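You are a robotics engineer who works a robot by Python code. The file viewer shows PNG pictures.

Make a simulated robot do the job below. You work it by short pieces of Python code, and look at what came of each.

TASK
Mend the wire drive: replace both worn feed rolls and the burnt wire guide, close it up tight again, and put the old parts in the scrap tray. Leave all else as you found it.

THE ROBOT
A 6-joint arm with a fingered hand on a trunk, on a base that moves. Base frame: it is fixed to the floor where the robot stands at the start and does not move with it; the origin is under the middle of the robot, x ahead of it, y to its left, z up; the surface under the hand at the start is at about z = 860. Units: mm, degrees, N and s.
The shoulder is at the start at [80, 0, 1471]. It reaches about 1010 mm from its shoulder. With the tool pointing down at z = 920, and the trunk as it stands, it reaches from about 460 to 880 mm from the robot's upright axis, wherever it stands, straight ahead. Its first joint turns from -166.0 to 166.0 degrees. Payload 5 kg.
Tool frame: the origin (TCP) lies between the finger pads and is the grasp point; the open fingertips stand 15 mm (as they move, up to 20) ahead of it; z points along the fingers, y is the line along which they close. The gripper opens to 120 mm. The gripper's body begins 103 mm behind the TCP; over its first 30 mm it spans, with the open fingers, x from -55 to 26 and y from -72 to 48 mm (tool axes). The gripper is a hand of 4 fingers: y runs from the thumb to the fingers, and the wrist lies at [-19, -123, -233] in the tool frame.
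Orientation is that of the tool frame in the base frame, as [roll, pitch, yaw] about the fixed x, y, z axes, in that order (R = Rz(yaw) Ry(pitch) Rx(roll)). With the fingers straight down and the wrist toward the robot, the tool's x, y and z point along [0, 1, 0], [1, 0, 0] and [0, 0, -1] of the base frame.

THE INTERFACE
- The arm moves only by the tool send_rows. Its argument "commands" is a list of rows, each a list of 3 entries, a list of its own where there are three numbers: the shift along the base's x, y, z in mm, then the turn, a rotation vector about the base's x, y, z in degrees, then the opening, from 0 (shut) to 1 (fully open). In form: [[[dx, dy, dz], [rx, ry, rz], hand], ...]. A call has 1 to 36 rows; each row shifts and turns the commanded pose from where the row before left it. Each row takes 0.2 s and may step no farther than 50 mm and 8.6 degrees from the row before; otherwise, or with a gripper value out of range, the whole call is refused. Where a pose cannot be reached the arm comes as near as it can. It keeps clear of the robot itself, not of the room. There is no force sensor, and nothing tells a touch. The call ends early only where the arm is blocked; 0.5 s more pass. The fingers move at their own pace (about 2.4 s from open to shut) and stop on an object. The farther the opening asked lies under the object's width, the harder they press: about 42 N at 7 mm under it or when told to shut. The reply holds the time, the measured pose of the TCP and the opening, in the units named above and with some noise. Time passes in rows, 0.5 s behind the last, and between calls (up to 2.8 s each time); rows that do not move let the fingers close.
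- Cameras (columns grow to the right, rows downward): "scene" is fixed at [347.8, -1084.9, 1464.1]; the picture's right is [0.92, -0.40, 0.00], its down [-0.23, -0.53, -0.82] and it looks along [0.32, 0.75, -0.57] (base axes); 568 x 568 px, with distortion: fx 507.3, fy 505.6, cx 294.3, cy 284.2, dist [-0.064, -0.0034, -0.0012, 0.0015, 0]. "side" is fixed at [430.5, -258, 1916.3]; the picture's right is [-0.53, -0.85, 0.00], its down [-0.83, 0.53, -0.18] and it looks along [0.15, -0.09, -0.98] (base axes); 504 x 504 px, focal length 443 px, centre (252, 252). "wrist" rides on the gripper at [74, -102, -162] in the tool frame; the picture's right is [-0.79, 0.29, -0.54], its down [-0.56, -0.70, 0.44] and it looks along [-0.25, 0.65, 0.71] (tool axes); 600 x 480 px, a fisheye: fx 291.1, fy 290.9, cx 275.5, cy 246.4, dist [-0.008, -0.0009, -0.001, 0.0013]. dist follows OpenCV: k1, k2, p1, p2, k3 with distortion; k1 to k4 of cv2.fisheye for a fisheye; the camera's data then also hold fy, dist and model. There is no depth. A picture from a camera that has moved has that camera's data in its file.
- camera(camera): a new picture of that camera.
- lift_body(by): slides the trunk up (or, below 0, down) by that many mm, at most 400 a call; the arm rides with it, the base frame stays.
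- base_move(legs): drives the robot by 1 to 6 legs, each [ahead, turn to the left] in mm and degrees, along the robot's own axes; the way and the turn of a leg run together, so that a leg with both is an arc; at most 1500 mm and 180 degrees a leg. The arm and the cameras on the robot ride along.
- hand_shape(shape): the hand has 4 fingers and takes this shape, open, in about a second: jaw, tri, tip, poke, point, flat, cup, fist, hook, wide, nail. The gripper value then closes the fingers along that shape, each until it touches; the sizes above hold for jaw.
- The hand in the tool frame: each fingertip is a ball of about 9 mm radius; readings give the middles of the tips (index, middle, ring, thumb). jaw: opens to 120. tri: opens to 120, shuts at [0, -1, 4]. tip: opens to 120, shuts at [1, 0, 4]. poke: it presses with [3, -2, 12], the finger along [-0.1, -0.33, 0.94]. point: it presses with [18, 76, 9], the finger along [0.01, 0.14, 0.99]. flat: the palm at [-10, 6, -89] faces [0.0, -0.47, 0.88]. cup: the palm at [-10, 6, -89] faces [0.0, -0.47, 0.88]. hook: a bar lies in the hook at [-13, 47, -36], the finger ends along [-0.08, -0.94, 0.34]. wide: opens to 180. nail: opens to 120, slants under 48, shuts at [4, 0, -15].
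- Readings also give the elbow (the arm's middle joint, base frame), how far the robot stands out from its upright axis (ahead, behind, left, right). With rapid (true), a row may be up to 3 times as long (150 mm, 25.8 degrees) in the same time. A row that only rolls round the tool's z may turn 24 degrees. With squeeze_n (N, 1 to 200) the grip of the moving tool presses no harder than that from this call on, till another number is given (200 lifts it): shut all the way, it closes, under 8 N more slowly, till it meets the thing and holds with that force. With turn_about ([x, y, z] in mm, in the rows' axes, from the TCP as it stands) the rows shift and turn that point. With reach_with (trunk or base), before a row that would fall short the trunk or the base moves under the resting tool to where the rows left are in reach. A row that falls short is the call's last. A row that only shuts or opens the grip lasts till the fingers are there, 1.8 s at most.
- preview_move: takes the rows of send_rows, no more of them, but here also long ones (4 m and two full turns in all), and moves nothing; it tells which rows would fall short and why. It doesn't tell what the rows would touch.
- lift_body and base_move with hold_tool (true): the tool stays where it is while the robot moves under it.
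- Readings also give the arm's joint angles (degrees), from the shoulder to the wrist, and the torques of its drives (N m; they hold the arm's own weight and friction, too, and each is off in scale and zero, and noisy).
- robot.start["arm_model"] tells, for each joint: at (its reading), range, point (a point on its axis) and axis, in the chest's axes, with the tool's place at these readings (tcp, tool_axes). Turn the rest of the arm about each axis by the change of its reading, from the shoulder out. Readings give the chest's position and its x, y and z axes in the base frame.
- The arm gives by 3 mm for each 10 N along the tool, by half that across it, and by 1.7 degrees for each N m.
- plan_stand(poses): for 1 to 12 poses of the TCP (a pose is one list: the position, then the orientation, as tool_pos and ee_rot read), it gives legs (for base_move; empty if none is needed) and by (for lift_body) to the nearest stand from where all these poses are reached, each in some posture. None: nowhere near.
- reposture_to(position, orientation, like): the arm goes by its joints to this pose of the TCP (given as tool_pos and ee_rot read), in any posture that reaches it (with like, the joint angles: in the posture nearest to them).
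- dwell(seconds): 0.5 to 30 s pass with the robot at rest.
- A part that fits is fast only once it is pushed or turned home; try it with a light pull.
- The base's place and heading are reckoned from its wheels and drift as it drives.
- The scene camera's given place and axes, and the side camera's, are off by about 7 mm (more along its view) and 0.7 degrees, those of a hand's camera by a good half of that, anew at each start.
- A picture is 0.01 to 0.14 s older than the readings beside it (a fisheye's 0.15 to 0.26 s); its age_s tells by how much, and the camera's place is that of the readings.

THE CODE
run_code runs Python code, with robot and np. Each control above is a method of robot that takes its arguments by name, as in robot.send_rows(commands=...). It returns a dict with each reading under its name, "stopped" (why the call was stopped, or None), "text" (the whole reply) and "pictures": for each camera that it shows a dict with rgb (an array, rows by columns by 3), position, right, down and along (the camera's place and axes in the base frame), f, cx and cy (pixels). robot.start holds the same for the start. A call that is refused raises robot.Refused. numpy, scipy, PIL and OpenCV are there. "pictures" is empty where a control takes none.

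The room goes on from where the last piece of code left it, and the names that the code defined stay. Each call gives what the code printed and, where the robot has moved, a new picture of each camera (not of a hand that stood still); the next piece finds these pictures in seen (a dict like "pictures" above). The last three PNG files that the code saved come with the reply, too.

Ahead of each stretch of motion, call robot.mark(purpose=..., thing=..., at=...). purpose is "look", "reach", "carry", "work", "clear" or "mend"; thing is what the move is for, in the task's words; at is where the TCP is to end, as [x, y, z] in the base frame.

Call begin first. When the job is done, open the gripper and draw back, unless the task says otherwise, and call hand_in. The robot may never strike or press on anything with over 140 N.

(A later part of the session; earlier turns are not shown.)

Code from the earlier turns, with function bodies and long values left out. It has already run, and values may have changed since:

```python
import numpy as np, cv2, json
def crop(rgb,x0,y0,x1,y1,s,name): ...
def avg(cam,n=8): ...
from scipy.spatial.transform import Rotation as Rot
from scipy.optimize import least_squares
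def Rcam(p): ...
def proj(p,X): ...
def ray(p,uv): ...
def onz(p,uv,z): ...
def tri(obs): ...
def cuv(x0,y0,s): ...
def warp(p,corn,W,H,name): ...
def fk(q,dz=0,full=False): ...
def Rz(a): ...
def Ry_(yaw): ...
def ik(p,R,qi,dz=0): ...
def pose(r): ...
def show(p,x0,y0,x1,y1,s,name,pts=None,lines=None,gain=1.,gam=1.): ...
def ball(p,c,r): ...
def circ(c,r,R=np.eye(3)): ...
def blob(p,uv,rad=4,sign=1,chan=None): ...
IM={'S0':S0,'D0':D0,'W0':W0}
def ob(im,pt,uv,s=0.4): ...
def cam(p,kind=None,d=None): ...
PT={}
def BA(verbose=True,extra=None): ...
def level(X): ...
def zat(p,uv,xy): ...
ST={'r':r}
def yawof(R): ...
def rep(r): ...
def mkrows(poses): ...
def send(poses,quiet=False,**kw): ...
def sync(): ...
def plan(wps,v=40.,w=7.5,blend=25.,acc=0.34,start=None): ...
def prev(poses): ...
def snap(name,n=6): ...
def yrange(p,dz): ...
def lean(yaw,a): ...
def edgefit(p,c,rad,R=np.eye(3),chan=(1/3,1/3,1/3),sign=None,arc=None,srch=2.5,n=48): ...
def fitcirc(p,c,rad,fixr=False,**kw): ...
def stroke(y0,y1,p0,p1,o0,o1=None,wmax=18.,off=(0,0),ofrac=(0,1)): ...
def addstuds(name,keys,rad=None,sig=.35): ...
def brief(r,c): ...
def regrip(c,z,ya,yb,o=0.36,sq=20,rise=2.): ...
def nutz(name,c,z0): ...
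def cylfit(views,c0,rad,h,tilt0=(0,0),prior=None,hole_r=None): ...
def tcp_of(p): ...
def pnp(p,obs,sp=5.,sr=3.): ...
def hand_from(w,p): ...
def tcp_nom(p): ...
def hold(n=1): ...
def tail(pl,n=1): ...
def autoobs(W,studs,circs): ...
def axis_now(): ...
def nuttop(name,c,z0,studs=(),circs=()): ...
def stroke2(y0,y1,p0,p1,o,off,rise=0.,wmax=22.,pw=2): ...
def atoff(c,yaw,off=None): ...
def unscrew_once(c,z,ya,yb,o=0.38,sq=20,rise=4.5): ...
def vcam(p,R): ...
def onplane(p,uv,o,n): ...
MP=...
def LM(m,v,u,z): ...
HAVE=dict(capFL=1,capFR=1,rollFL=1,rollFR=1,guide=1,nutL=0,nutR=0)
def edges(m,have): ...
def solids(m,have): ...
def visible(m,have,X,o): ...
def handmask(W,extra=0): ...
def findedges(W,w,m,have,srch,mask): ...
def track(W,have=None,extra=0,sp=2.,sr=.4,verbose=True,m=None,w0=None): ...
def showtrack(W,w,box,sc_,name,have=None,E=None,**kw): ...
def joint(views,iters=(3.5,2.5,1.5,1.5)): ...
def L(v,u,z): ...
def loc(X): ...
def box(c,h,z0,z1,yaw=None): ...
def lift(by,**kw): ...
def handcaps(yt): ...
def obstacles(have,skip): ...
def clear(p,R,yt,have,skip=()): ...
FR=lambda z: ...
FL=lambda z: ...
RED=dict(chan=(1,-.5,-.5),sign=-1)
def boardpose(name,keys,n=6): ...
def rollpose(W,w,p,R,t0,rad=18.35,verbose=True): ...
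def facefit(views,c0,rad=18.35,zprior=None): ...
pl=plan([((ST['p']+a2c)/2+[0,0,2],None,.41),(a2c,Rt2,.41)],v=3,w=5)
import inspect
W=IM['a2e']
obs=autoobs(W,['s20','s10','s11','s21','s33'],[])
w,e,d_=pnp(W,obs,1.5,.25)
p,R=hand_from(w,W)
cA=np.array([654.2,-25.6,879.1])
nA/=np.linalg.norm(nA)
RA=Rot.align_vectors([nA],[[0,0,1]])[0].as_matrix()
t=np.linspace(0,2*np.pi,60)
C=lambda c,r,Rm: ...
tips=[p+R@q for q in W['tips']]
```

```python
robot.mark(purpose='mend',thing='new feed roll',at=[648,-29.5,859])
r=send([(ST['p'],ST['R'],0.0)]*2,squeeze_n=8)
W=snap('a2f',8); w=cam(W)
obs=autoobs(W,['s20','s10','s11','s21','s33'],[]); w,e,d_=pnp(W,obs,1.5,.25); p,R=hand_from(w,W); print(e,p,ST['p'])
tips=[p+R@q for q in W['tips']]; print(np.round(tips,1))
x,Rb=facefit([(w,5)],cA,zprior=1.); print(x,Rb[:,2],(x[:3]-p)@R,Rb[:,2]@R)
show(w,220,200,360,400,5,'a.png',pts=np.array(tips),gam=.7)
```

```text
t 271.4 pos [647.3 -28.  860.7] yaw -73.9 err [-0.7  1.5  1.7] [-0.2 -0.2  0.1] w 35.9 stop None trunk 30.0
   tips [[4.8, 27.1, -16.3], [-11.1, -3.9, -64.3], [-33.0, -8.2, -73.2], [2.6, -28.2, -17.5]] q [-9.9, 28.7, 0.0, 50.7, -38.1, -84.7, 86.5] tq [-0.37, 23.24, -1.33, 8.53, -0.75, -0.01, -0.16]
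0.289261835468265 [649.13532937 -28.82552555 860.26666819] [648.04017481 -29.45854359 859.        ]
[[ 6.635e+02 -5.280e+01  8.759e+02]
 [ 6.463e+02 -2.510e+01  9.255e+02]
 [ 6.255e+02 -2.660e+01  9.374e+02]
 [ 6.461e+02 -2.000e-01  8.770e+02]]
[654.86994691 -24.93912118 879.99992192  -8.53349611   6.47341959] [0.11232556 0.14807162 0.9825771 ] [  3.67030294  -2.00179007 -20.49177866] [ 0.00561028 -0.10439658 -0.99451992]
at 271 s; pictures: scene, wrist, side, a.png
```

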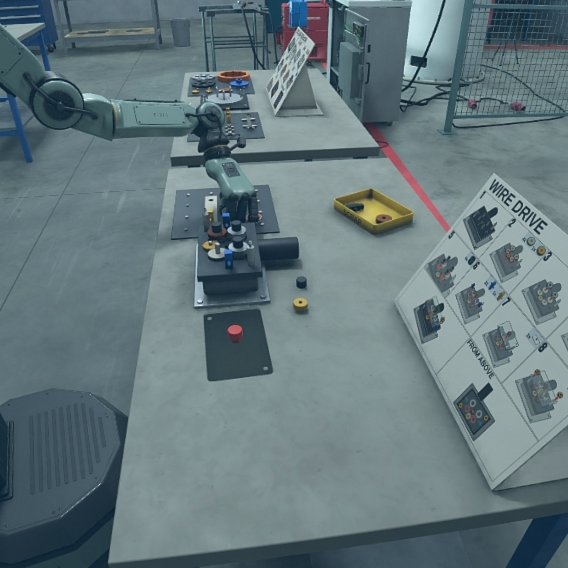

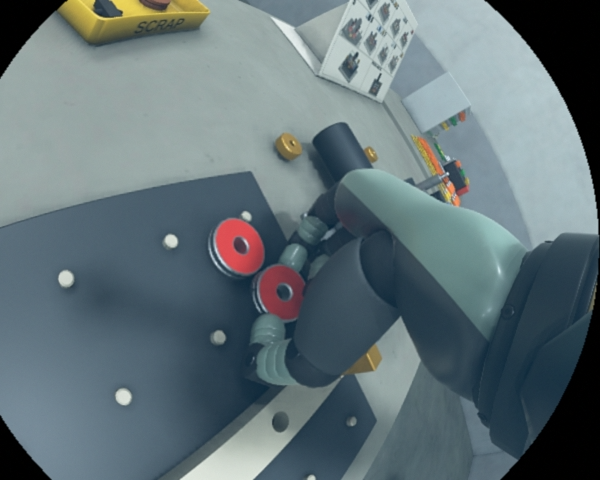

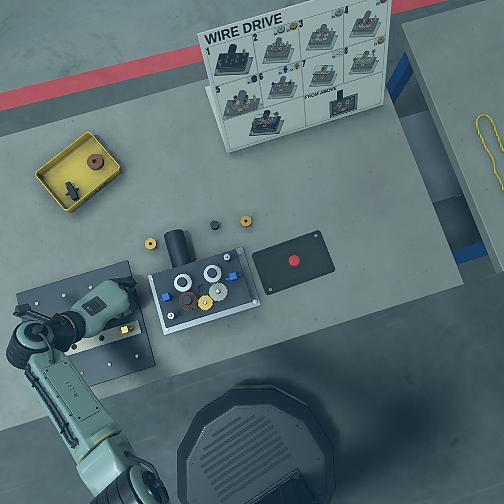

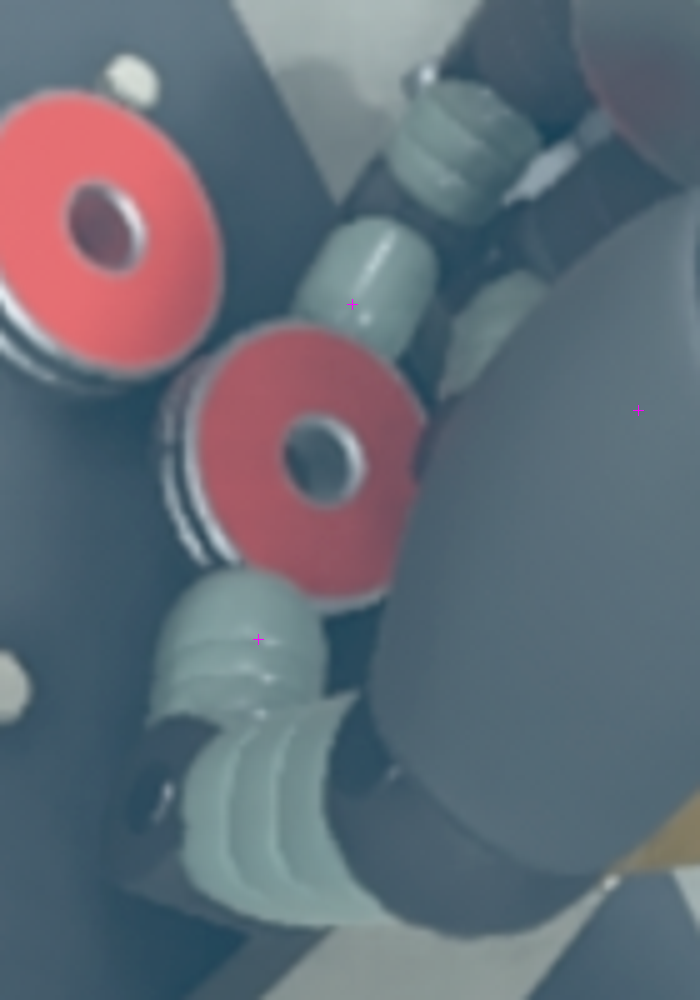

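```python
robot.mark(purpose='carry',thing='new feed roll',at=[648,-29.5,890])
p0=ST['p'].copy()
r=send([(p0+[0,0,dz],ST['R'],0.0) for dz in (3,9,16,23,29,32,32)],squeeze_n=10)
W=snap('a2g',8); w=cam(W); p,R=tcp_nom(W)
def inhand(W,t0,rad=18.35,zs=1.0,excl=((62,122),(-160,-35)),verbose=True):
    w=cam(W); p,R=hand_from(w,W)
    x=np.r_[t0[:3],t0[3:] if len(t0)>3 else [0,0]]; Rb=lambda x:R@Rot.from_rotvec(np.radians([x[3],x[4],0])).as_matrix()
    for srch in(4,2,1.5):
        e,wg=edgefit(w,p+R@x[:3],rad,R=Rb(x),srch=srch,n=120,**RED)
        tl=np.array([onplane(w,uv,p+R@x[:3],Rb(x)[:,2]) for uv in e]); tl=(tl-p)@R-x[:3]; an=np.degrees(np.arctan2(tl[:,1],tl[:,0]))
        keep=np.ones(len(e),bool)
        for a,b in excl: keep&=~((an>a)&(an<b))
        e=e[keep]
        def f(x):
            c=p+R@x[:3]; Xp=np.array([onplane(w,uv,c,Rb(x)[:,2]) for uv in e]); return np.r_[(np.linalg.norm(Xp-c,axis=1)-rad)/.12,(x[2]-t0[2])/zs,x[3]/8,x[4]/8]
        s_=least_squares(f,x,loss='soft_l1'); x=s_.x
    if verbose: print('   in hand',x.round(2),'n',len(e),'med',(np.median(np.abs(s_.fun[:-3]))*.12).round(3))
    return x,w,p,R,Rb(x)
EX=((140,181),(-181,-140),(-105,-62))
x0,*_=inhand(IM['a2f'],[3.7,-2,-20.5,-6,0],excl=EX,zs=2)
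x,w,p,R,Rb=inhand(W,[3.7,-2,-20.5,-6,0],excl=EX,zs=2)
print(W['tips'])
show(w,220,200,360,400,5,'a.png',lines=[C(p+R@x[:3],18.35,Rb)],gam=.7)
```

```text
t 273.3 pos [646.5 -25.6 891. ] yaw -74.0 err [-1.5  3.9  0. ] [-0.1  0.1  0. ] w 33.9 stop None trunk 30.0
   tips [[3.2, 25.3, -14.9], [-11.5, -2.3, -69.8], [-32.6, -5.2, -78.2], [2.6, -28.2, -17.5]] q [-10.1, 27.0, 0.0, 59.2, -37.7, -90.1, 82.3] tq [-0.28, 24.54, -1.13, 9.62, -1.53, -0.15, -0.19]
   in hand [  3.41  -1.64 -19.89  -6.93   0.04] n 78 med 0.064
   in hand [  2.98  -0.85 -18.46  -5.73   0.94] n 79 med 0.07
[[  3.2  25.3 -14.9]
 [-11.5  -2.3 -69.8]
 [-32.6  -5.2 -78.2]
 [  2.6 -28.2 -17.5]]
at 273 s; pictures: scene, wrist, side, a.png
```

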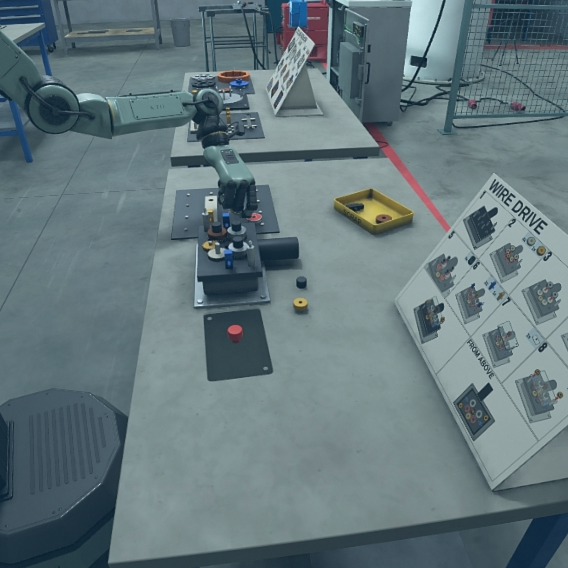

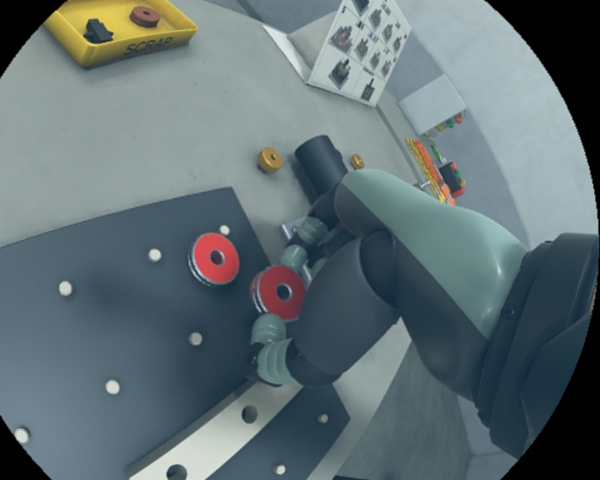

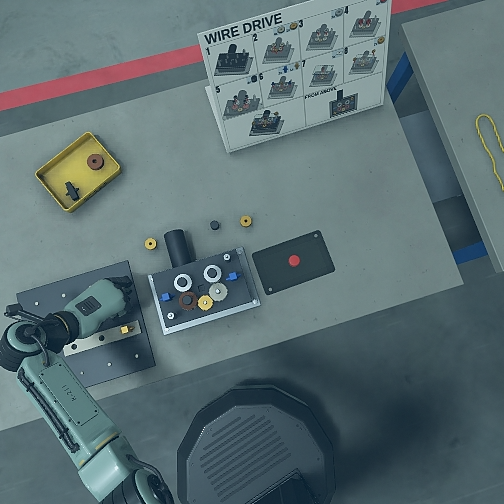

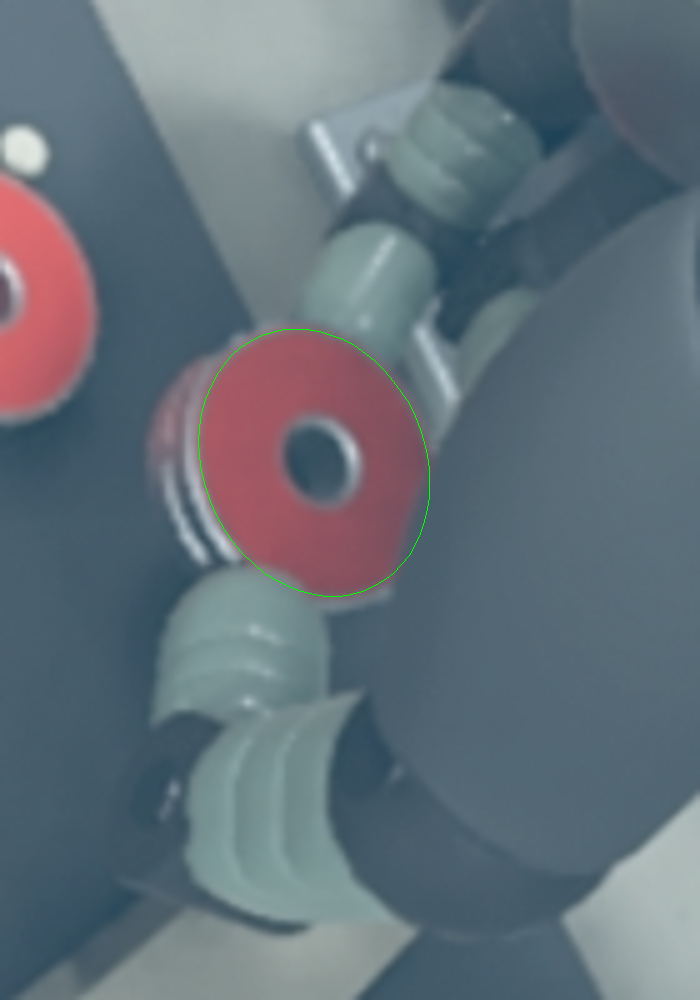

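```python
r=robot.dwell(seconds=3); ST['r']=r; rep(r)
W=snap('a2h',10)
x2,w,p,R,Rb=inhand(W,[3.,-1,-18.5,-6,0],excl=EX,zs=2)
x1,*_=inhand(IM['a2g'],[3.,-1,-18.5,-6,0],excl=EX,zs=2)
a=IM['a2g']['rgb'].astype(float); b=W['rgb'].astype(float)
d=np.clip(128+3*(a-b),0,255).astype(np.uint8)
show(dict(w,rgb=d),220,200,360,400,4,'a.png')
```

```text
t 276.3 pos [646.4 -25.6 890.8] yaw -74.0 err [-1.6  3.9 -0.2] [-0.1  0.1  0. ] w 33.7 stop None trunk 30.0
   tips [[3.2, 25.3, -14.9], [-11.5, -2.3, -69.8], [-32.6, -5.2, -78.2], [2.6, -28.2, -17.5]] q [-10.1, 27.0, 0.0, 59.2, -37.7, -90.1, 82.4] tq [-0.02, 24.79, -1.27, 9.72, -1.56, -0.03, -0.09]
   in hand [  3.27  -1.09 -18.57  -4.33   0.69] n 79 med 0.066
   in hand [  2.99  -0.84 -18.48  -5.72   0.93] n 79 med 0.061
at 276 s; pictures: scene, wrist, side, a.png
```

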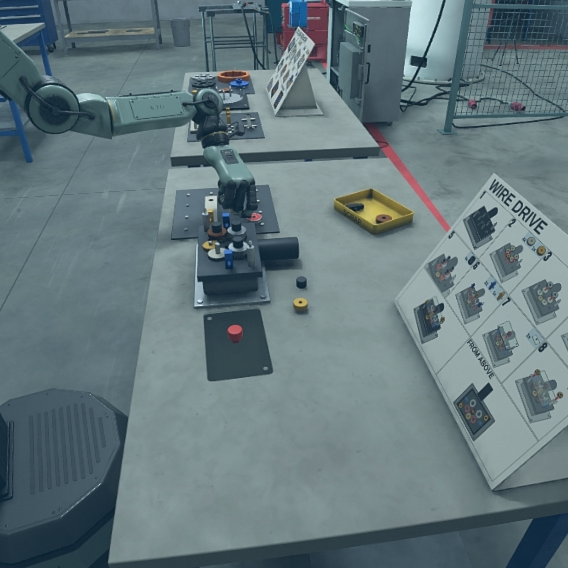

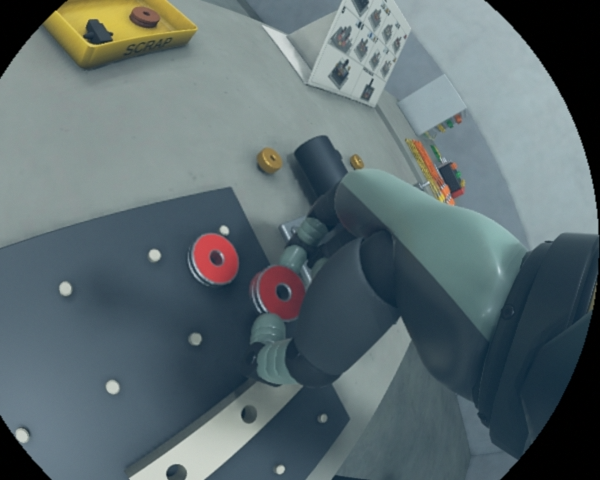

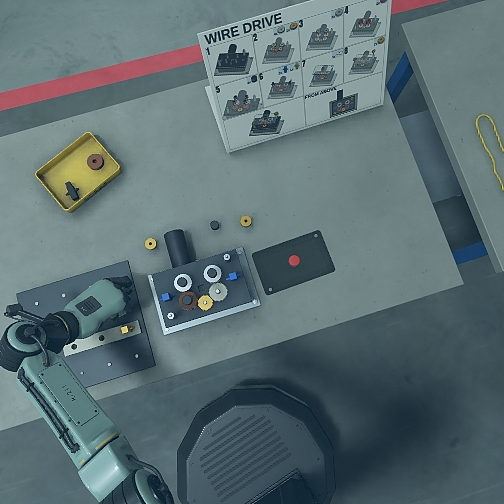

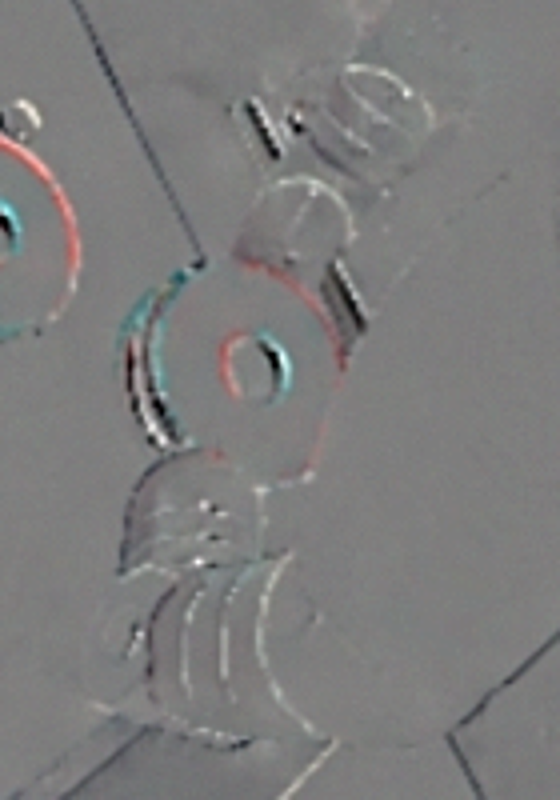

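```python
r=robot.dwell(seconds=2); ST['r']=r; rep(r)
W=snap('a2i',10)
x2,w,p,R,Rb=inhand(W,[3.,-1,-18.5,-6,0],excl=EX,zs=2)
a=IM['a2h']['rgb'].astype(float); b=W['rgb'].astype(float)
d=np.clip(128+3*(a-b),0,255).astype(np.uint8)
show(dict(w,rgb=d),220,200,360,400,4,'a.png')
print(HAVE)
```

```text
t 278.3 pos [646.4 -25.7 890.8] yaw -74.0 err [-1.6  3.8 -0.2] [-0.1  0.1  0. ] w 33.3 stop None trunk 30.0
   tips [[3.2, 25.3, -14.9], [-11.5, -2.3, -69.8], [-32.6, -5.2, -78.2], [1.3, -28.0, -15.9]] q [-10.1, 27.0, 0.0, 59.2, -37.7, -90.1, 82.4] tq [0.12, 24.93, -1.64, 9.97, -1.49, -0.08, -0.14]
   in hand [  3.05  -1.46 -18.32  -5.19   0.8 ] n 79 med 0.069
{'capFL': 1, 'capFR': 0, 'rollFL': 1, 'rollFR': 0, 'guide': 0, 'nutL': 0, 'nutR': 0}
at 278 s; pictures: scene, wrist, side, a.png
```

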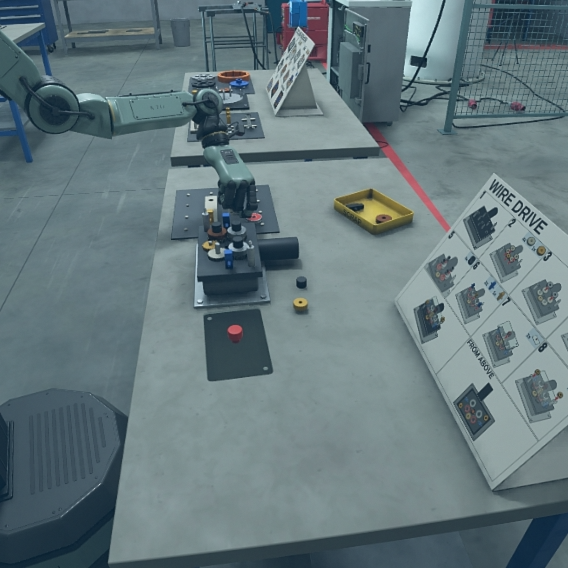

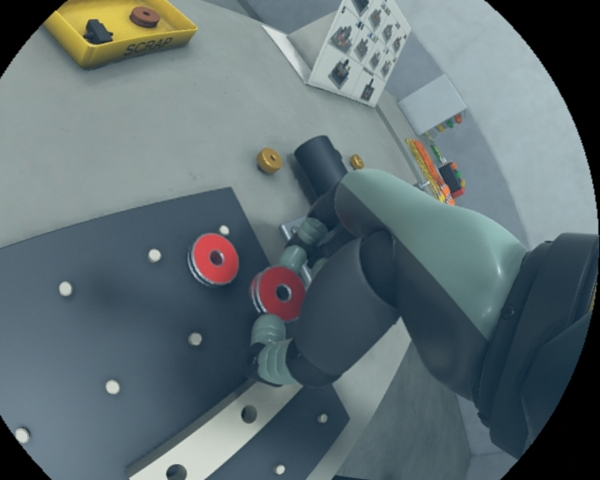

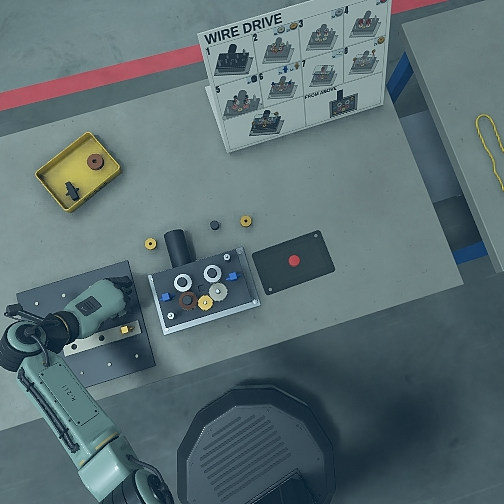

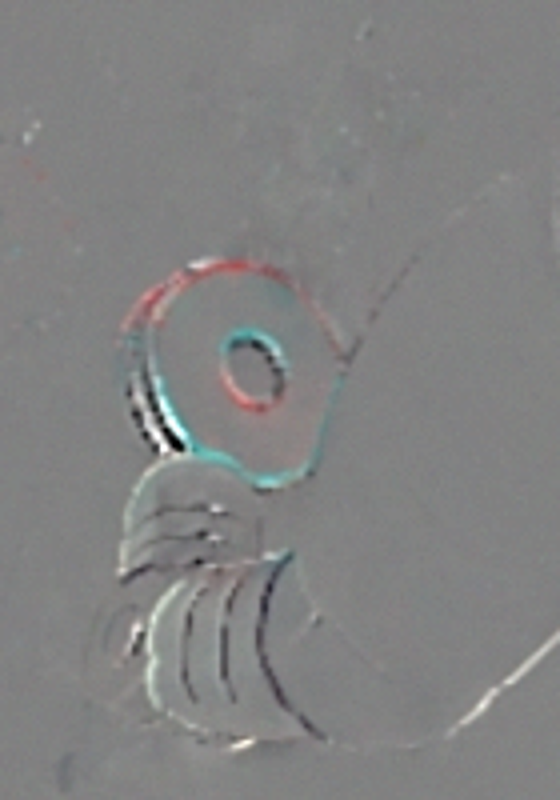

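```python
W=IM['a2i']
obs=autoobs(W,['s20','s10','s11','s21','s33','s30'],[]); w,e,d_=pnp(W,obs,1.5,.25); p,R=hand_from(w,W); print(e,p,ST['p'])
RACK=np.array([614.,73.6,878.])
Rr=Ry_(-45)@Rot.from_rotvec(np.radians([-5,0.8,0])).as_matrix().T
tg=RACK+[0,0,11.3]-Rr@np.array([3.05,-1.5,-18.])-[0,0,1.0]-np.r_[(p-ST['p'])[:2]*.5,0]
pl=plan([(np.r_[tg[:2]+[2,-6],886],Rr,0.),(tg,Rr,0.,9)],v=30,w=7.5,blend=8,acc=.45)
print(len(pl),tg); rr=prev(pl)
if 'short' not in rr['text']:
    robot.mark(purpose='mend',thing='new feed roll',at=tg.round(1).tolist())
    r=send(tail(pl,1),squeeze_n=7)
    W=snap('a3',8); w=cam(W)
    x2,w,p,R,Rb=inhand(W,[3.,-1,-18.5,-5,0],excl=EX,zs=2); print(p,p+R@x2[:3],Rb[:,2])
    show(w,170,150,410,450,3.4,'a.png',gam=.7)
```

```text
0.22208933308470924 [647.66344528 -26.96596543 891.18126984] [648.04017481 -29.45854359 891.        ]
8 [611.80243107  70.07045376 870.28204903]
every row is in reach
fingertips at the last pose, as now bent (base frame): [[633.0, 55.0, 882.0], [606.0, 63.0, 938.0], [590.0, 49.0, 948.0], [594.0, 93.0, 888.0]]
t 280.4 pos [610.9  73.6 870.4] yaw -45.1 err [-0.9  3.5  0.1] [-0.1 -0.2 -0. ] w 33.8 stop None trunk 30.0
   tips [[3.2, 25.3, -14.9], [-11.5, -2.3, -69.8], [-32.6, -5.2, -78.2], [2.9, -28.3, -15.8]] q [-16.9, 12.5, 0.0, 79.2, -29.2, -77.6, 64.5] tq [-0.48, 15.73, -1.07, 8.27, -0.58, 0.07, -0.16]
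   in hand [  3.51  -1.51 -19.15  -4.57   1.24] n 78 med 0.095
[613.33041777  74.10131307 870.29783917] [615.98390604  76.68453024 889.46994936] [ 0.00691415  0.0093232  -0.99993263]
at 280 s; pictures: scene, wrist, side, a.png
```

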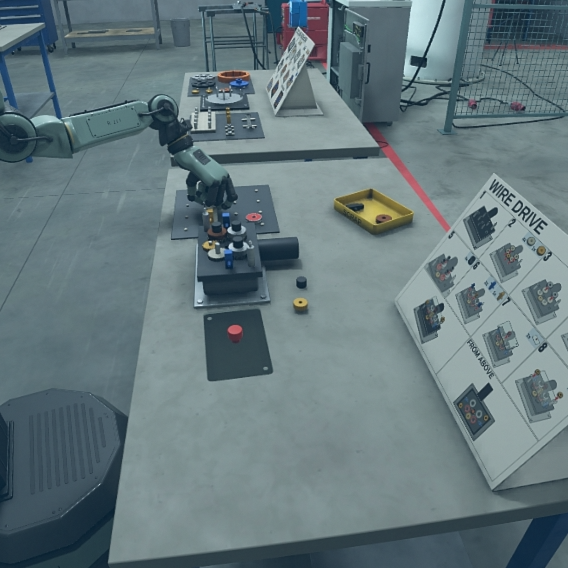

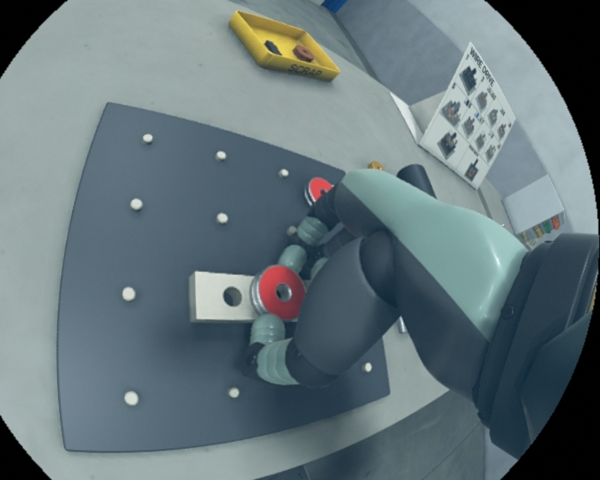

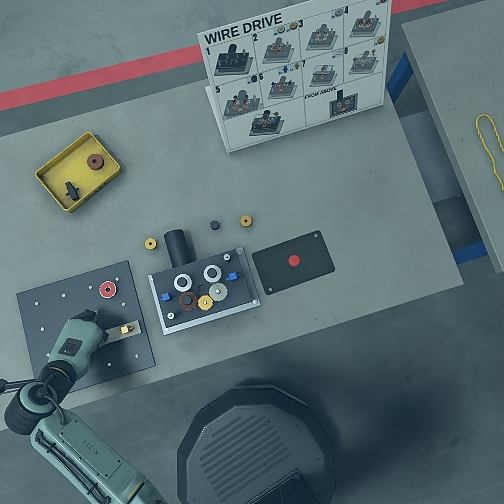

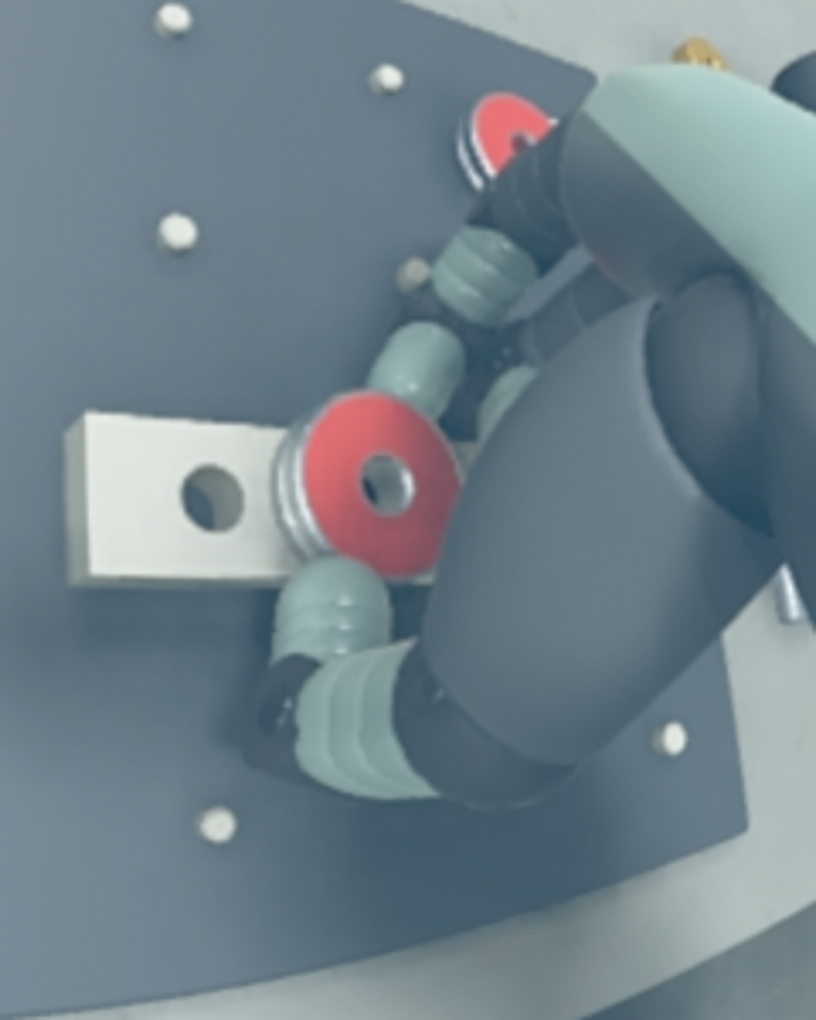

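```python
W=IM['a3']
obs=autoobs(W,['s00','s01','s02','s03','s10','s11','s13','s20','s33'],[]); w,e,d_=pnp(W,obs,1.5,.25); p,R=hand_from(w,W); print(e,p,ST['p'])
cA=p+R@x2[:3]; print('roll',cA,loc(cA)); dA=p-ST['p']
OFFT=(0.5,-1.5)
g=atoff([cA[0],cA[1],889.0],-15,OFFT)-np.r_[dA[:2],0]
robot.mark(purpose='mend',thing='new feed roll',at=g.round(1).tolist())
pl=[(ST['p'],ST['R'],0.45)]
pl+=plan([(g+[0,0,4],-15,.45)],v=12,w=8,start=(ST['p'],ST['R'],.45),acc=.5)
print(len(pl)); rr=prev(pl)
if 'short' not in rr['text']:
    r=send(pl,squeeze_n=22)
    r=robot.hand_shape(shape='tip'); ST['r']=r; ST['o']=1; rep(r)
    r=send([(ST['p'],ST['R'],0.42),(g+[0,0,2],ST['R'],.42),(g,ST['R'],.42),(g,ST['R'],.42)])
    W,w,p,R=boardpose('a4',['s00','s01','s02','s03','s10','s11','s13'])
    x,Rb=facefit([(w,5)],cA,zprior=1.); print(x,(x[:3]-p)@R, W['tips'])
    show(w,170,150,410,450,3.4,'a.png',gam=.7)
```

```text
0.17739728667410865 [612.46107628  71.58662129 870.69274712] [611.80243107  70.07045376 870.28204903]
roll [615.10174366  74.20640619 889.86166526] [-37.01 287.74 889.86]
7
every row is in reach
fingertips at the last pose, as now bent (base frame): [[641.0, 70.0, 907.0], [609.0, 64.0, 961.0], [602.0, 44.0, 970.0], [589.0, 84.0, 908.0]]
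t 283.3 pos [615.6  73.3 891.7] yaw -14.9 err [-0.2  1.5 -1.3] [-0.4  0.   0.1] w 54.1 stop None trunk 30.0
   tips [[1.1, 36.8, -9.6], [-10.7, -4.3, -56.1], [-33.0, -7.4, -65.1], [1.4, -37.0, -11.3]] q [-12.0, 5.6, 0.0, 90.2, -18.1, -63.1, 30.2] tq [-0.06, 17.37, -1.33, 11.26, -0.44, 1.12, -0.18]
t 284.2 pos [615.7  73.4 891.6] yaw -15.1 err [-0.1  1.6 -1.4] [-0.2 -0.  -0.1] w 110.9 stop None trunk 30.0
   tips [[1.2, 64.6, 3.9], [-10.7, -4.3, -56.1], [-33.0, -7.4, -65.1], [1.1, -68.2, 3.7]] q [-12.0, 5.6, 0.0, 90.2, -18.1, -63.1, 30.4] tq [-0.29, 17.22, -1.49, 10.84, -0.42, 1.22, -0.21]
t 286.6 pos [613.7  74.4 887.4] yaw -15.1 err [-2.1  2.6 -1.6] [-0.2 -0.  -0.1] w 50.3 stop None trunk 30.0
   tips [[0.4, 34.1, 4.6], [-10.7, -4.3, -56.1], [-32.6, -7.6, -64.9], [0.1, -35.9, 2.8]] q [-12.2, 5.6, 0.0, 89.4, -18.4, -62.4, 30.9] tq [-0.01, 16.9, -1.51, 10.77, -0.52, 1.32, -0.17]
   board pnp 0.1 [616.45  72.67 888.75] cmd [615.76  71.82 889.  ]
[ 6.15031791e+02  7.37709477e+01  8.88599782e+02  1.67331709e-01
 -8.72746395e-01] [ 0.70044649 -1.65131037  0.13757135] [[  0.4  34.1   4.6]
 [-10.7  -4.3 -56.1]
 [-32.6  -7.6 -64.9]
 [  0.1 -35.9   2.8]]
at 287 s; pictures: scene, wrist, side, a.png
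```

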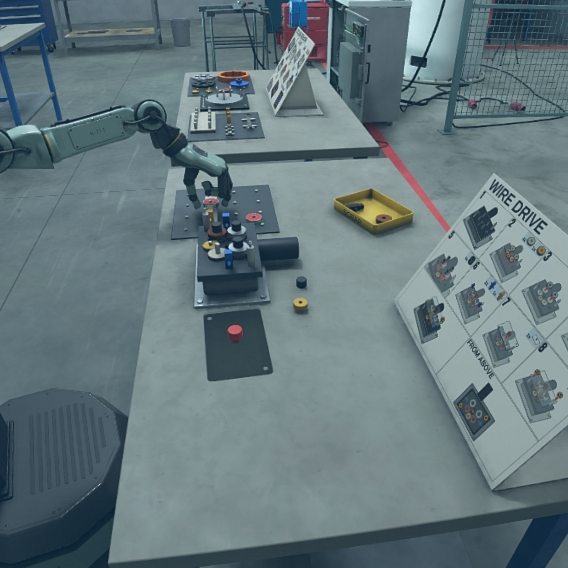

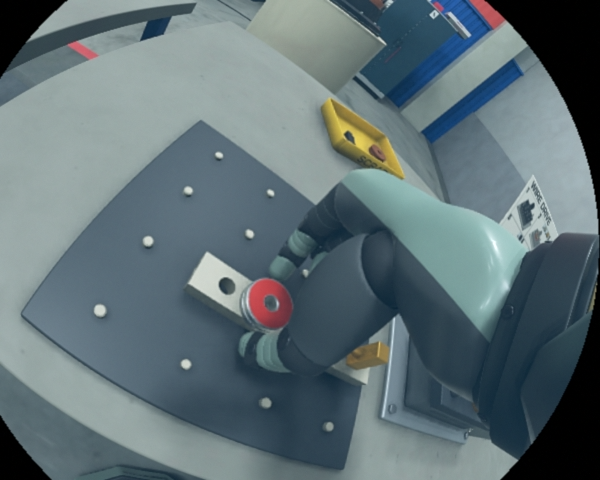

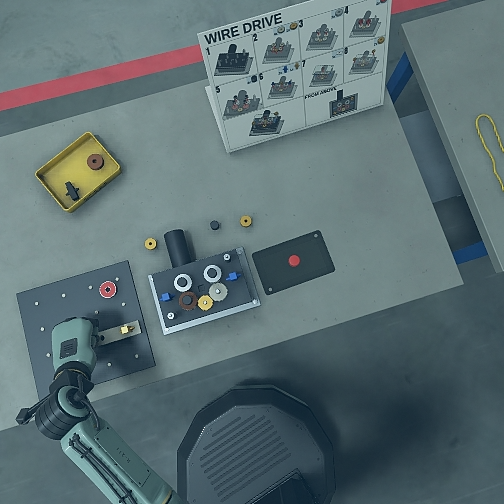

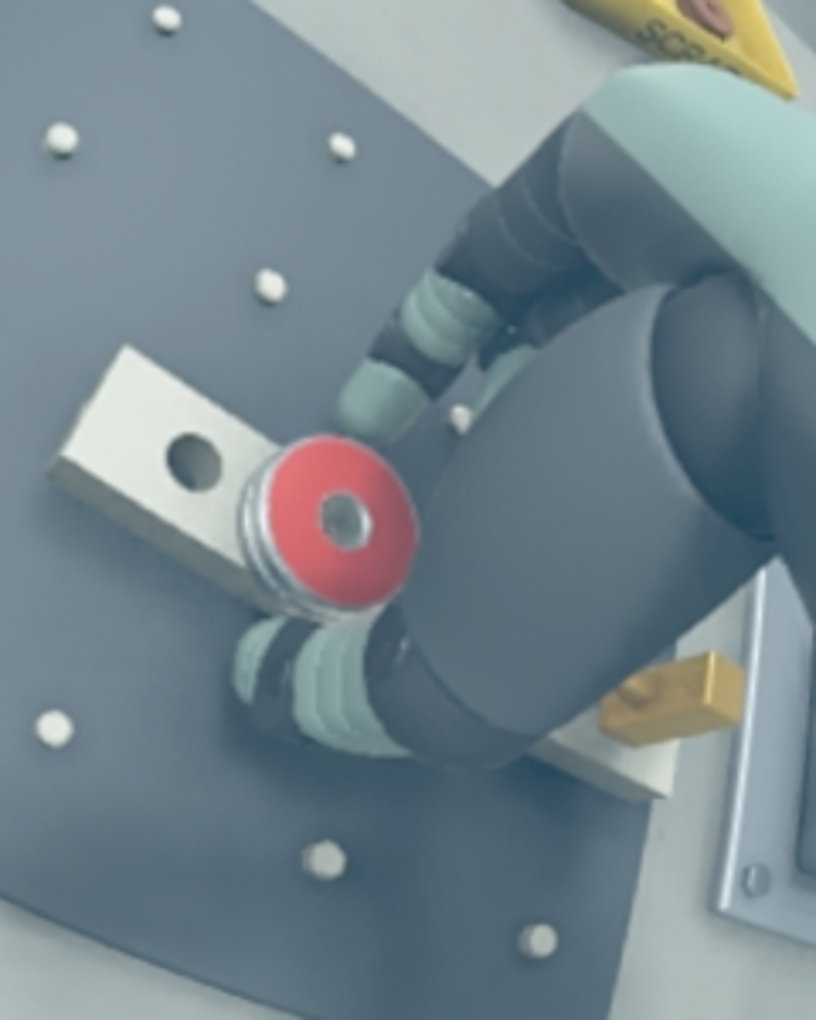

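```python
for z in (943.5,941.):
  for yw in (30,35,40,45,50,55,60,65):
    print(z,yw,clear(atoff(FR(z),yw,OFFT),Ry_(yw),29,HAVE),clear(atoff(FR(z),yw,OFFT),Ry_(yw),32.5,HAVE))
print(MP)
```

```text
943.5 30 (np.float64(-0.0), 'it', 'PR') (np.float64(0.4), 'it', 'PR')
943.5 35 (np.float64(2.6), 'it', 'PR') (np.float64(2.9), 'mid', 'cPR')
943.5 40 (np.float64(3.0), 'tt', 'gFR') (np.float64(4.9), 'mid', 'cPR')
943.5 45 (np.float64(3.0), 'tt', 'gFR') (np.float64(5.0), 'ring', 'cPR')
943.5 50 (np.float64(3.0), 'tt', 'gFR') (np.float64(5.2), 'it', 'pin')
943.5 55 (np.float64(2.5), 'it', 'pin') (np.float64(3.0), 'it', 'pin')
943.5 60 (np.float64(1.0), 'it', 'pin') (np.float64(1.2), 'it', 'pin')
943.5 65 (np.float64(-0.1), 'it', 'pin') (np.float64(-0.0), 'it', 'pin')
941.0 30 (np.float64(-0.7), 'mid', 'cPR') (np.float64(-0.7), 'mid', 'cPR')
941.0 35 (np.float64(1.1), 'tt', 'gFR') (np.float64(1.1), 'mid', 'cPR')
941.0 40 (np.float64(1.1), 'tt', 'gFR') (np.float64(2.5), 'ring', 'cPR')
941.0 45 (np.float64(1.1), 'tt', 'gFR') (np.float64(2.5), 'ring', 'cPR')
941.0 50 (np.float64(1.1), 'tt', 'gFR') (np.float64(3.0), 'ring', 'cPR')
941.0 55 (np.float64(0.8), 'it', 'pin') (np.float64(1.4), 'it', 'pin')
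941.0 60 (np.float64(-1.1), 'it', 'pin') (np.float64(-0.7), 'it', 'pin')
941.0 65 (np.float64(-2.5), 'it', 'pin') (np.float64(-2.4), 'it', 'pin')
{'x': np.float64(575.5992471379717), 'y': np.float64(-213.19834948837075), 'a': np.float64(-15.15540608681763), 'v': np.float64(20.390343353093034), 'u': np.float64(33.959774627756765), 'zr': np.float64(941.9164010081574), 'rr': np.float64(19.698171886424877), 'zc': np.float64(959.8505711827486), 'rc': np.float64(10.096356491246777), 'pv': np.float64(43.0725322723507), 'pu': np.float64(74.89398657674741), 'zp': np.float64(963.7422888027363), 'rp': np.float64(6.756971675833047), 'bu': np.float64(76.07953673403331), 'zb': np.float64(957.618968035084), 'hb': np.float64(7.25431292152025), 'gv': np.float64(-35.94564330810622), 'zs': np.float64(937.0780575812701), 'rs': np.float64(3.6509692559528095), 'zd': np.float64(921.3741336223478), 'dv': np.float64(62.277375683958425), 'du': np.float64(99.70591174071023), 'zq': np.float64(864.1887716296654), 'qv': np.float64(73.59434719541456), 'qu': np.float64(118.5465830279913)}
at 287 s; pictures: none, as the robot has not moved
```

```python
robot.mark(purpose='reach',thing='new feed roll',at=ST['p'].round(1).tolist())
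r=send([(ST['p']-[0,0,.5],ST['R'],0.42),(ST['p']-[0,0,.5],ST['R'],0.0),(ST['p']-[0,0,.5],ST['R'],0.0)],squeeze_n=22)
W,w,p,R=boardpose('a5',['s00','s01','s02','s03','s10','s11','s13'])
EXT=((-150,-60),(150,181),(-181,-150))
xa,w_,p_,R_,Rb=inhand(W,[.7,-1.5,-.7,0,0],excl=EXT,zs=.7); print(p+R@xa[:3],W['tips'])
top=FR(1010); 
pl=plan([(ST['p']+[0,0,25],None,0.,14),(ST['p']+[-4,-20,125],0,0.),(atoff(top,46,xa[:2]),46,0.),(atoff(FR(975),46,xa[:2]),46,0.,16)],v=38,w=7.5,blend=35)
print(len(pl)); rr=prev(pl)
show(w_,200,230,340,390,6,'a.png',lines=[C(p_+R_@xa[:3],18.35,Rb)],gam=.7)
```

```text
t 288.5 pos [613.5  74.3 886.9] yaw -15.1 err [-2.3  2.5 -1.6] [-0.2 -0.  -0.1] w 33.3 stop None trunk 30.0
   tips [[1.4, 24.8, 3.7], [-10.6, -3.5, -65.1], [-32.7, -6.8, -73.0], [0.3, -28.1, 2.8]] q [-12.2, 5.6, 0.0, 89.4, -18.4, -62.4, 30.9] tq [-0.44, 17.71, -1.52, 11.4, -0.51, 1.21, -0.18]
   board pnp 0.12 [615.96  72.97 887.21] cmd [615.76  71.82 888.5 ]
   in hand [ 0.21 -1.26 -1.3  -0.53  0.47] n 70 med 0.062
[614.78908685  73.5007567  888.50139055] [[  1.4  24.8   3.7]
 [-10.6  -3.5 -65.1]
 [-32.7  -6.8 -73. ]
 [  0.3 -28.1   2.8]]
17
every row is in reach
fingertips at the last pose, as now bent (base frame): [[564.0, -220.0, 970.0], [553.0, -248.0, 1039.0], [566.0, -265.0, 1047.0], [529.0, -257.0, 971.0]]
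at 288 s; pictures: scene, wrist, side, a.png
```

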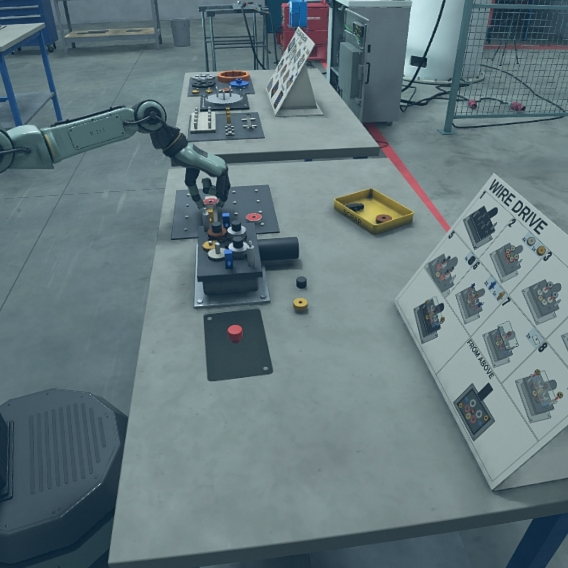

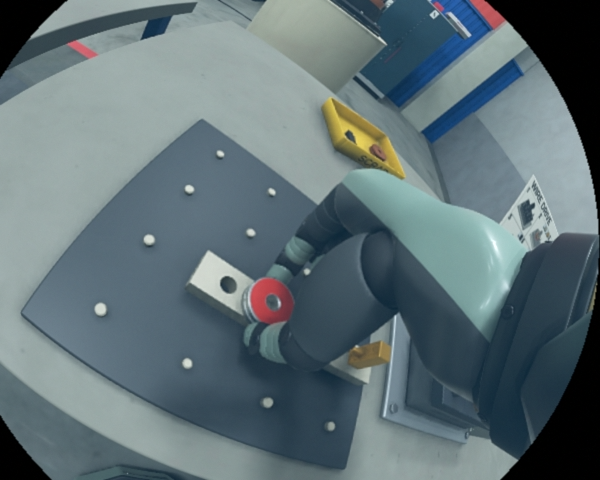

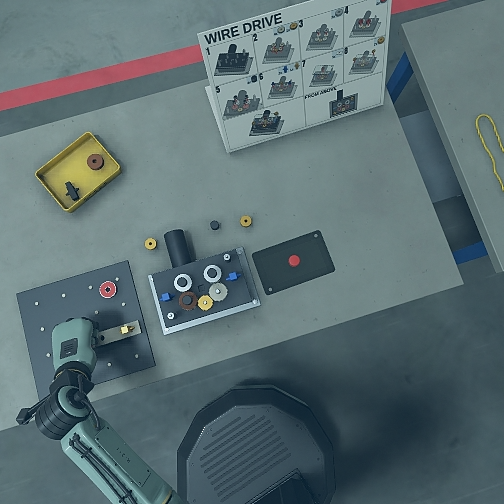

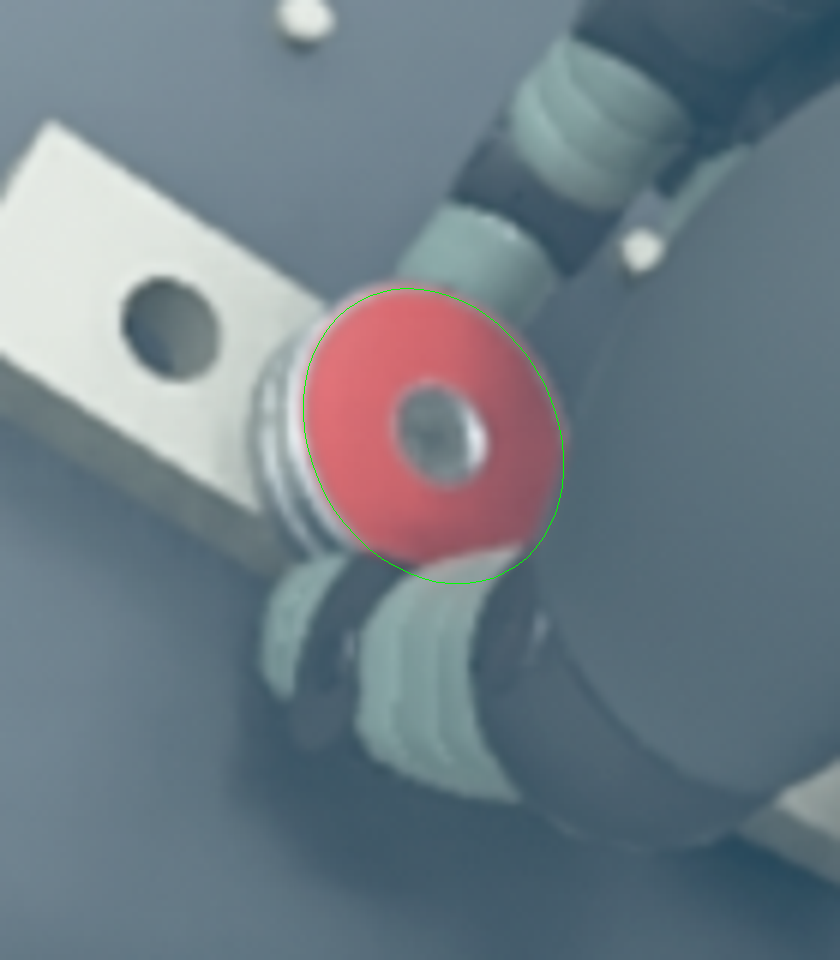

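```python
robot.mark(purpose='carry',thing='new feed roll',at=FR(941).round(1).tolist())
r=send(tail(pl,2))
W=snap('a6',10)
xa2,w_,p_,R_,Rb=inhand(W,[.2,-1.3,-1.3,0,0],excl=EXT,zs=.7)
w,p,R,E=track(W,HAVE,0)
c=p+R@xa2[:3]; print('roll',c,'FR',FR(c[2]),'d',c-FR(c[2]),'normal',(R@Rot.from_rotvec(np.radians([xa2[3],xa2[4],0])).as_matrix())[:,2],W['tips'])
show(w,170,200,370,420,4.5,'a.png',lines=[C(c,18.35,R),C(FR(950.3),5.15,np.eye(3)),C(FL(959.85),10,np.eye(3)),C(L(20.39,-33.96,959.85),10,np.eye(3))],gam=.7)
```

```text
t 292.4 pos [ 549.3 -238.2  975.2] yaw 45.8 err [1.2 1.7 0.2] [ 0.  -0.1 -0.2] w 32.9 stop None trunk 30.0
   tips [[1.4, 24.8, 3.7], [-11.1, -3.6, -70.1], [-33.3, -5.3, -77.4], [0.3, -28.1, 2.8]] q [40.6, 21.0, 0.0, 82.7, 37.5, -98.7, -79.0] tq [-0.03, 22.09, -1.73, 9.78, 1.67, 0.2, -0.09]
   in hand [ 0.73 -1.33 -1.44  0.45  0.55] n 71 med 0.066
   track n 142 med 0.19 tcp [ 549.5  -238.17  975.03] yaw 45.93 nom [ 549.4 -239.1  974.3]
roll [ 548.04523423 -238.61075469  976.47108575] FR [ 547.03969836 -240.64620129  976.47108575] d [1.00553587 2.0354466  0.        ] normal [-1.26868888e-02  6.86433901e-04 -9.99919283e-01] [[  1.4  24.8   3.7]
 [-11.1  -3.6 -70.1]
 [-33.3  -5.3 -77.4]
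 [  0.3 -28.1   2.8]]
at 292 s; pictures: scene, wrist, side, a.png
```

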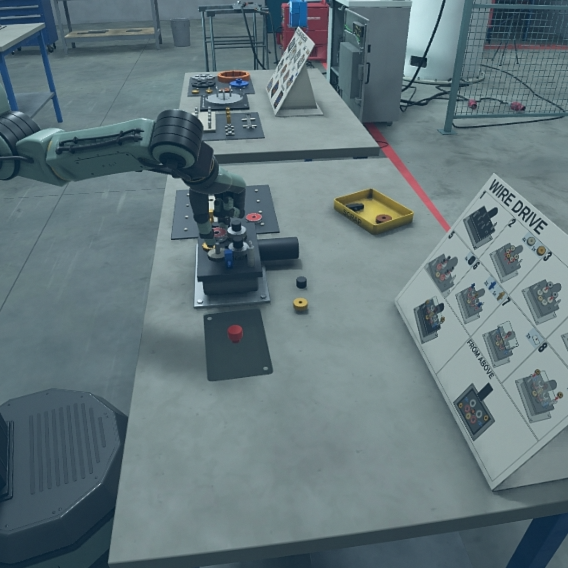

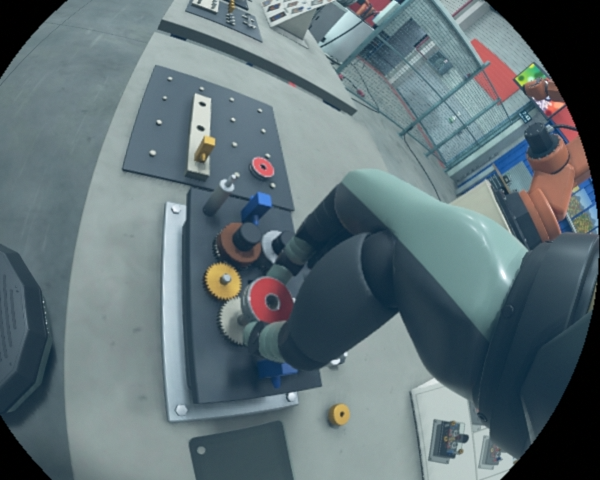

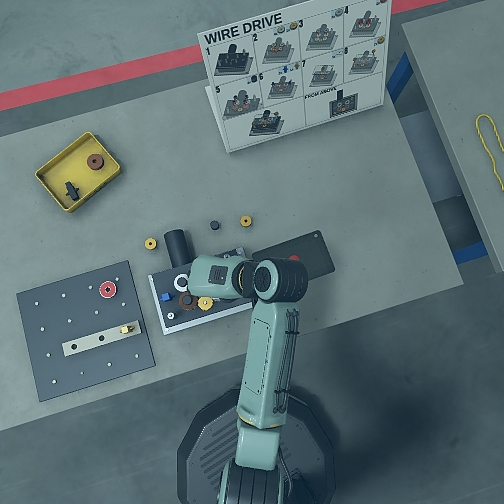

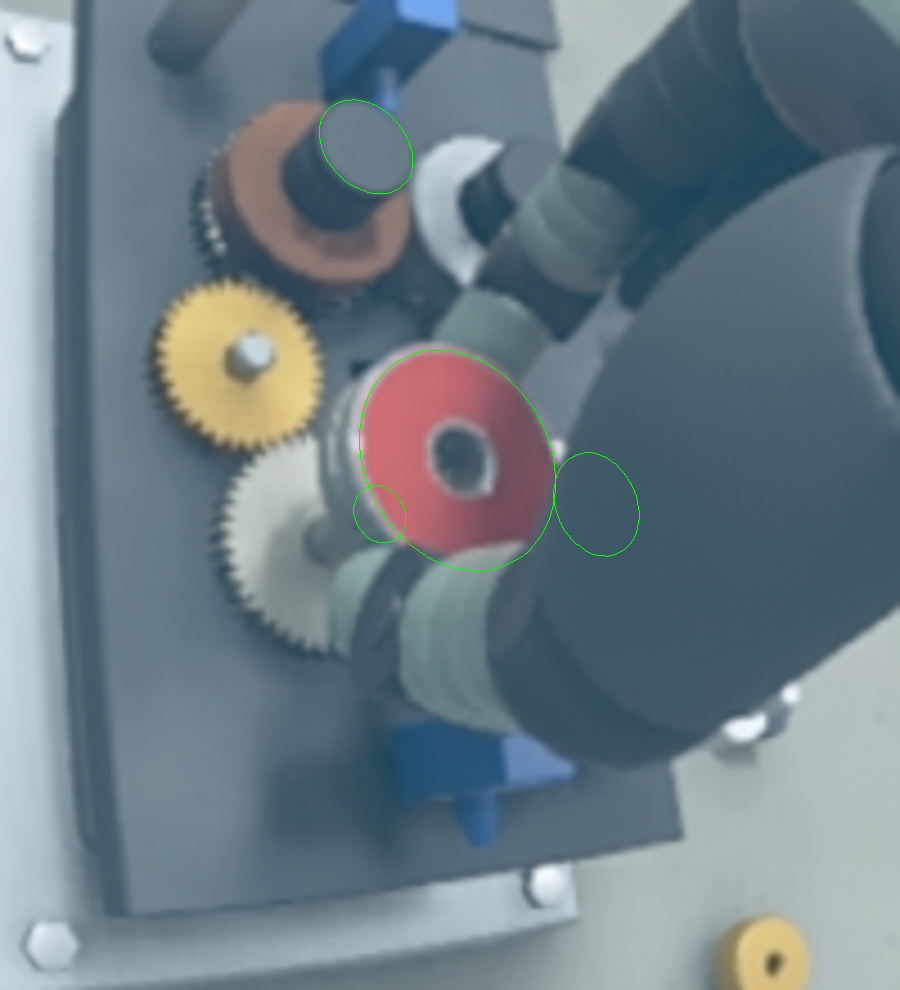

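```python
xr=np.array([.5,-1.3,-1.35])
c=p+R@xr; d=FR(c[2])-c
t1=ST['p']+[d[0],d[1],-11.5]
r=send(tail(plan([(t1,None,0.)],v=7,acc=.6),2))
W=snap('a7',10)
xa2,w_,p_,R_,Rb=inhand(W,[.5,-1.3,-1.35,0,0],excl=EXT,zs=.4)
w,p,R,E=track(W,HAVE,36)
c=p+R@xa2[:3]; print('roll',c,'d',c-FR(c[2]),'normal',(R@Rot.from_rotvec(np.radians([xa2[3],xa2[4],0])).as_matrix())[:,2])
show(w,170,200,370,420,4.5,'a.png',lines=[C(c,18.35,R),C(FR(930.6),5.15,np.eye(3)),C(FL(959.85),10,np.eye(3))],gam=.7)
```

```text
t 293.8 pos [ 547.3 -239.7  960.9] yaw 45.8 err [ 0.4  2.1 -2.6] [ 0.  -0.1 -0.2] w 32.9 stop None trunk 30.0
   tips [[1.4, 24.8, 3.7], [-11.1, -3.6, -70.1], [-33.3, -5.3, -77.4], [0.3, -28.1, 2.8]] q [40.9, 20.9, 0.0, 80.6, 37.4, -97.1, -80.6] tq [-0.22, 23.51, -1.59, 9.96, 1.55, 0.22, -0.13]
   in hand [ 0.76 -1.35 -1.39  0.1   1.15] n 71 med 0.085
   track n 133 med 0.2 tcp [ 548.25 -240.54  962.27] yaw 45.93 nom [ 547.9 -238.5  960.4]
roll [ 546.75894376 -240.98132679  963.65000077] d [-0.2807546 -0.3351255  0.       ] normal [-0.01428171  0.01446017 -0.99979345]
at 294 s; pictures: scene, wrist, side, a.png
```

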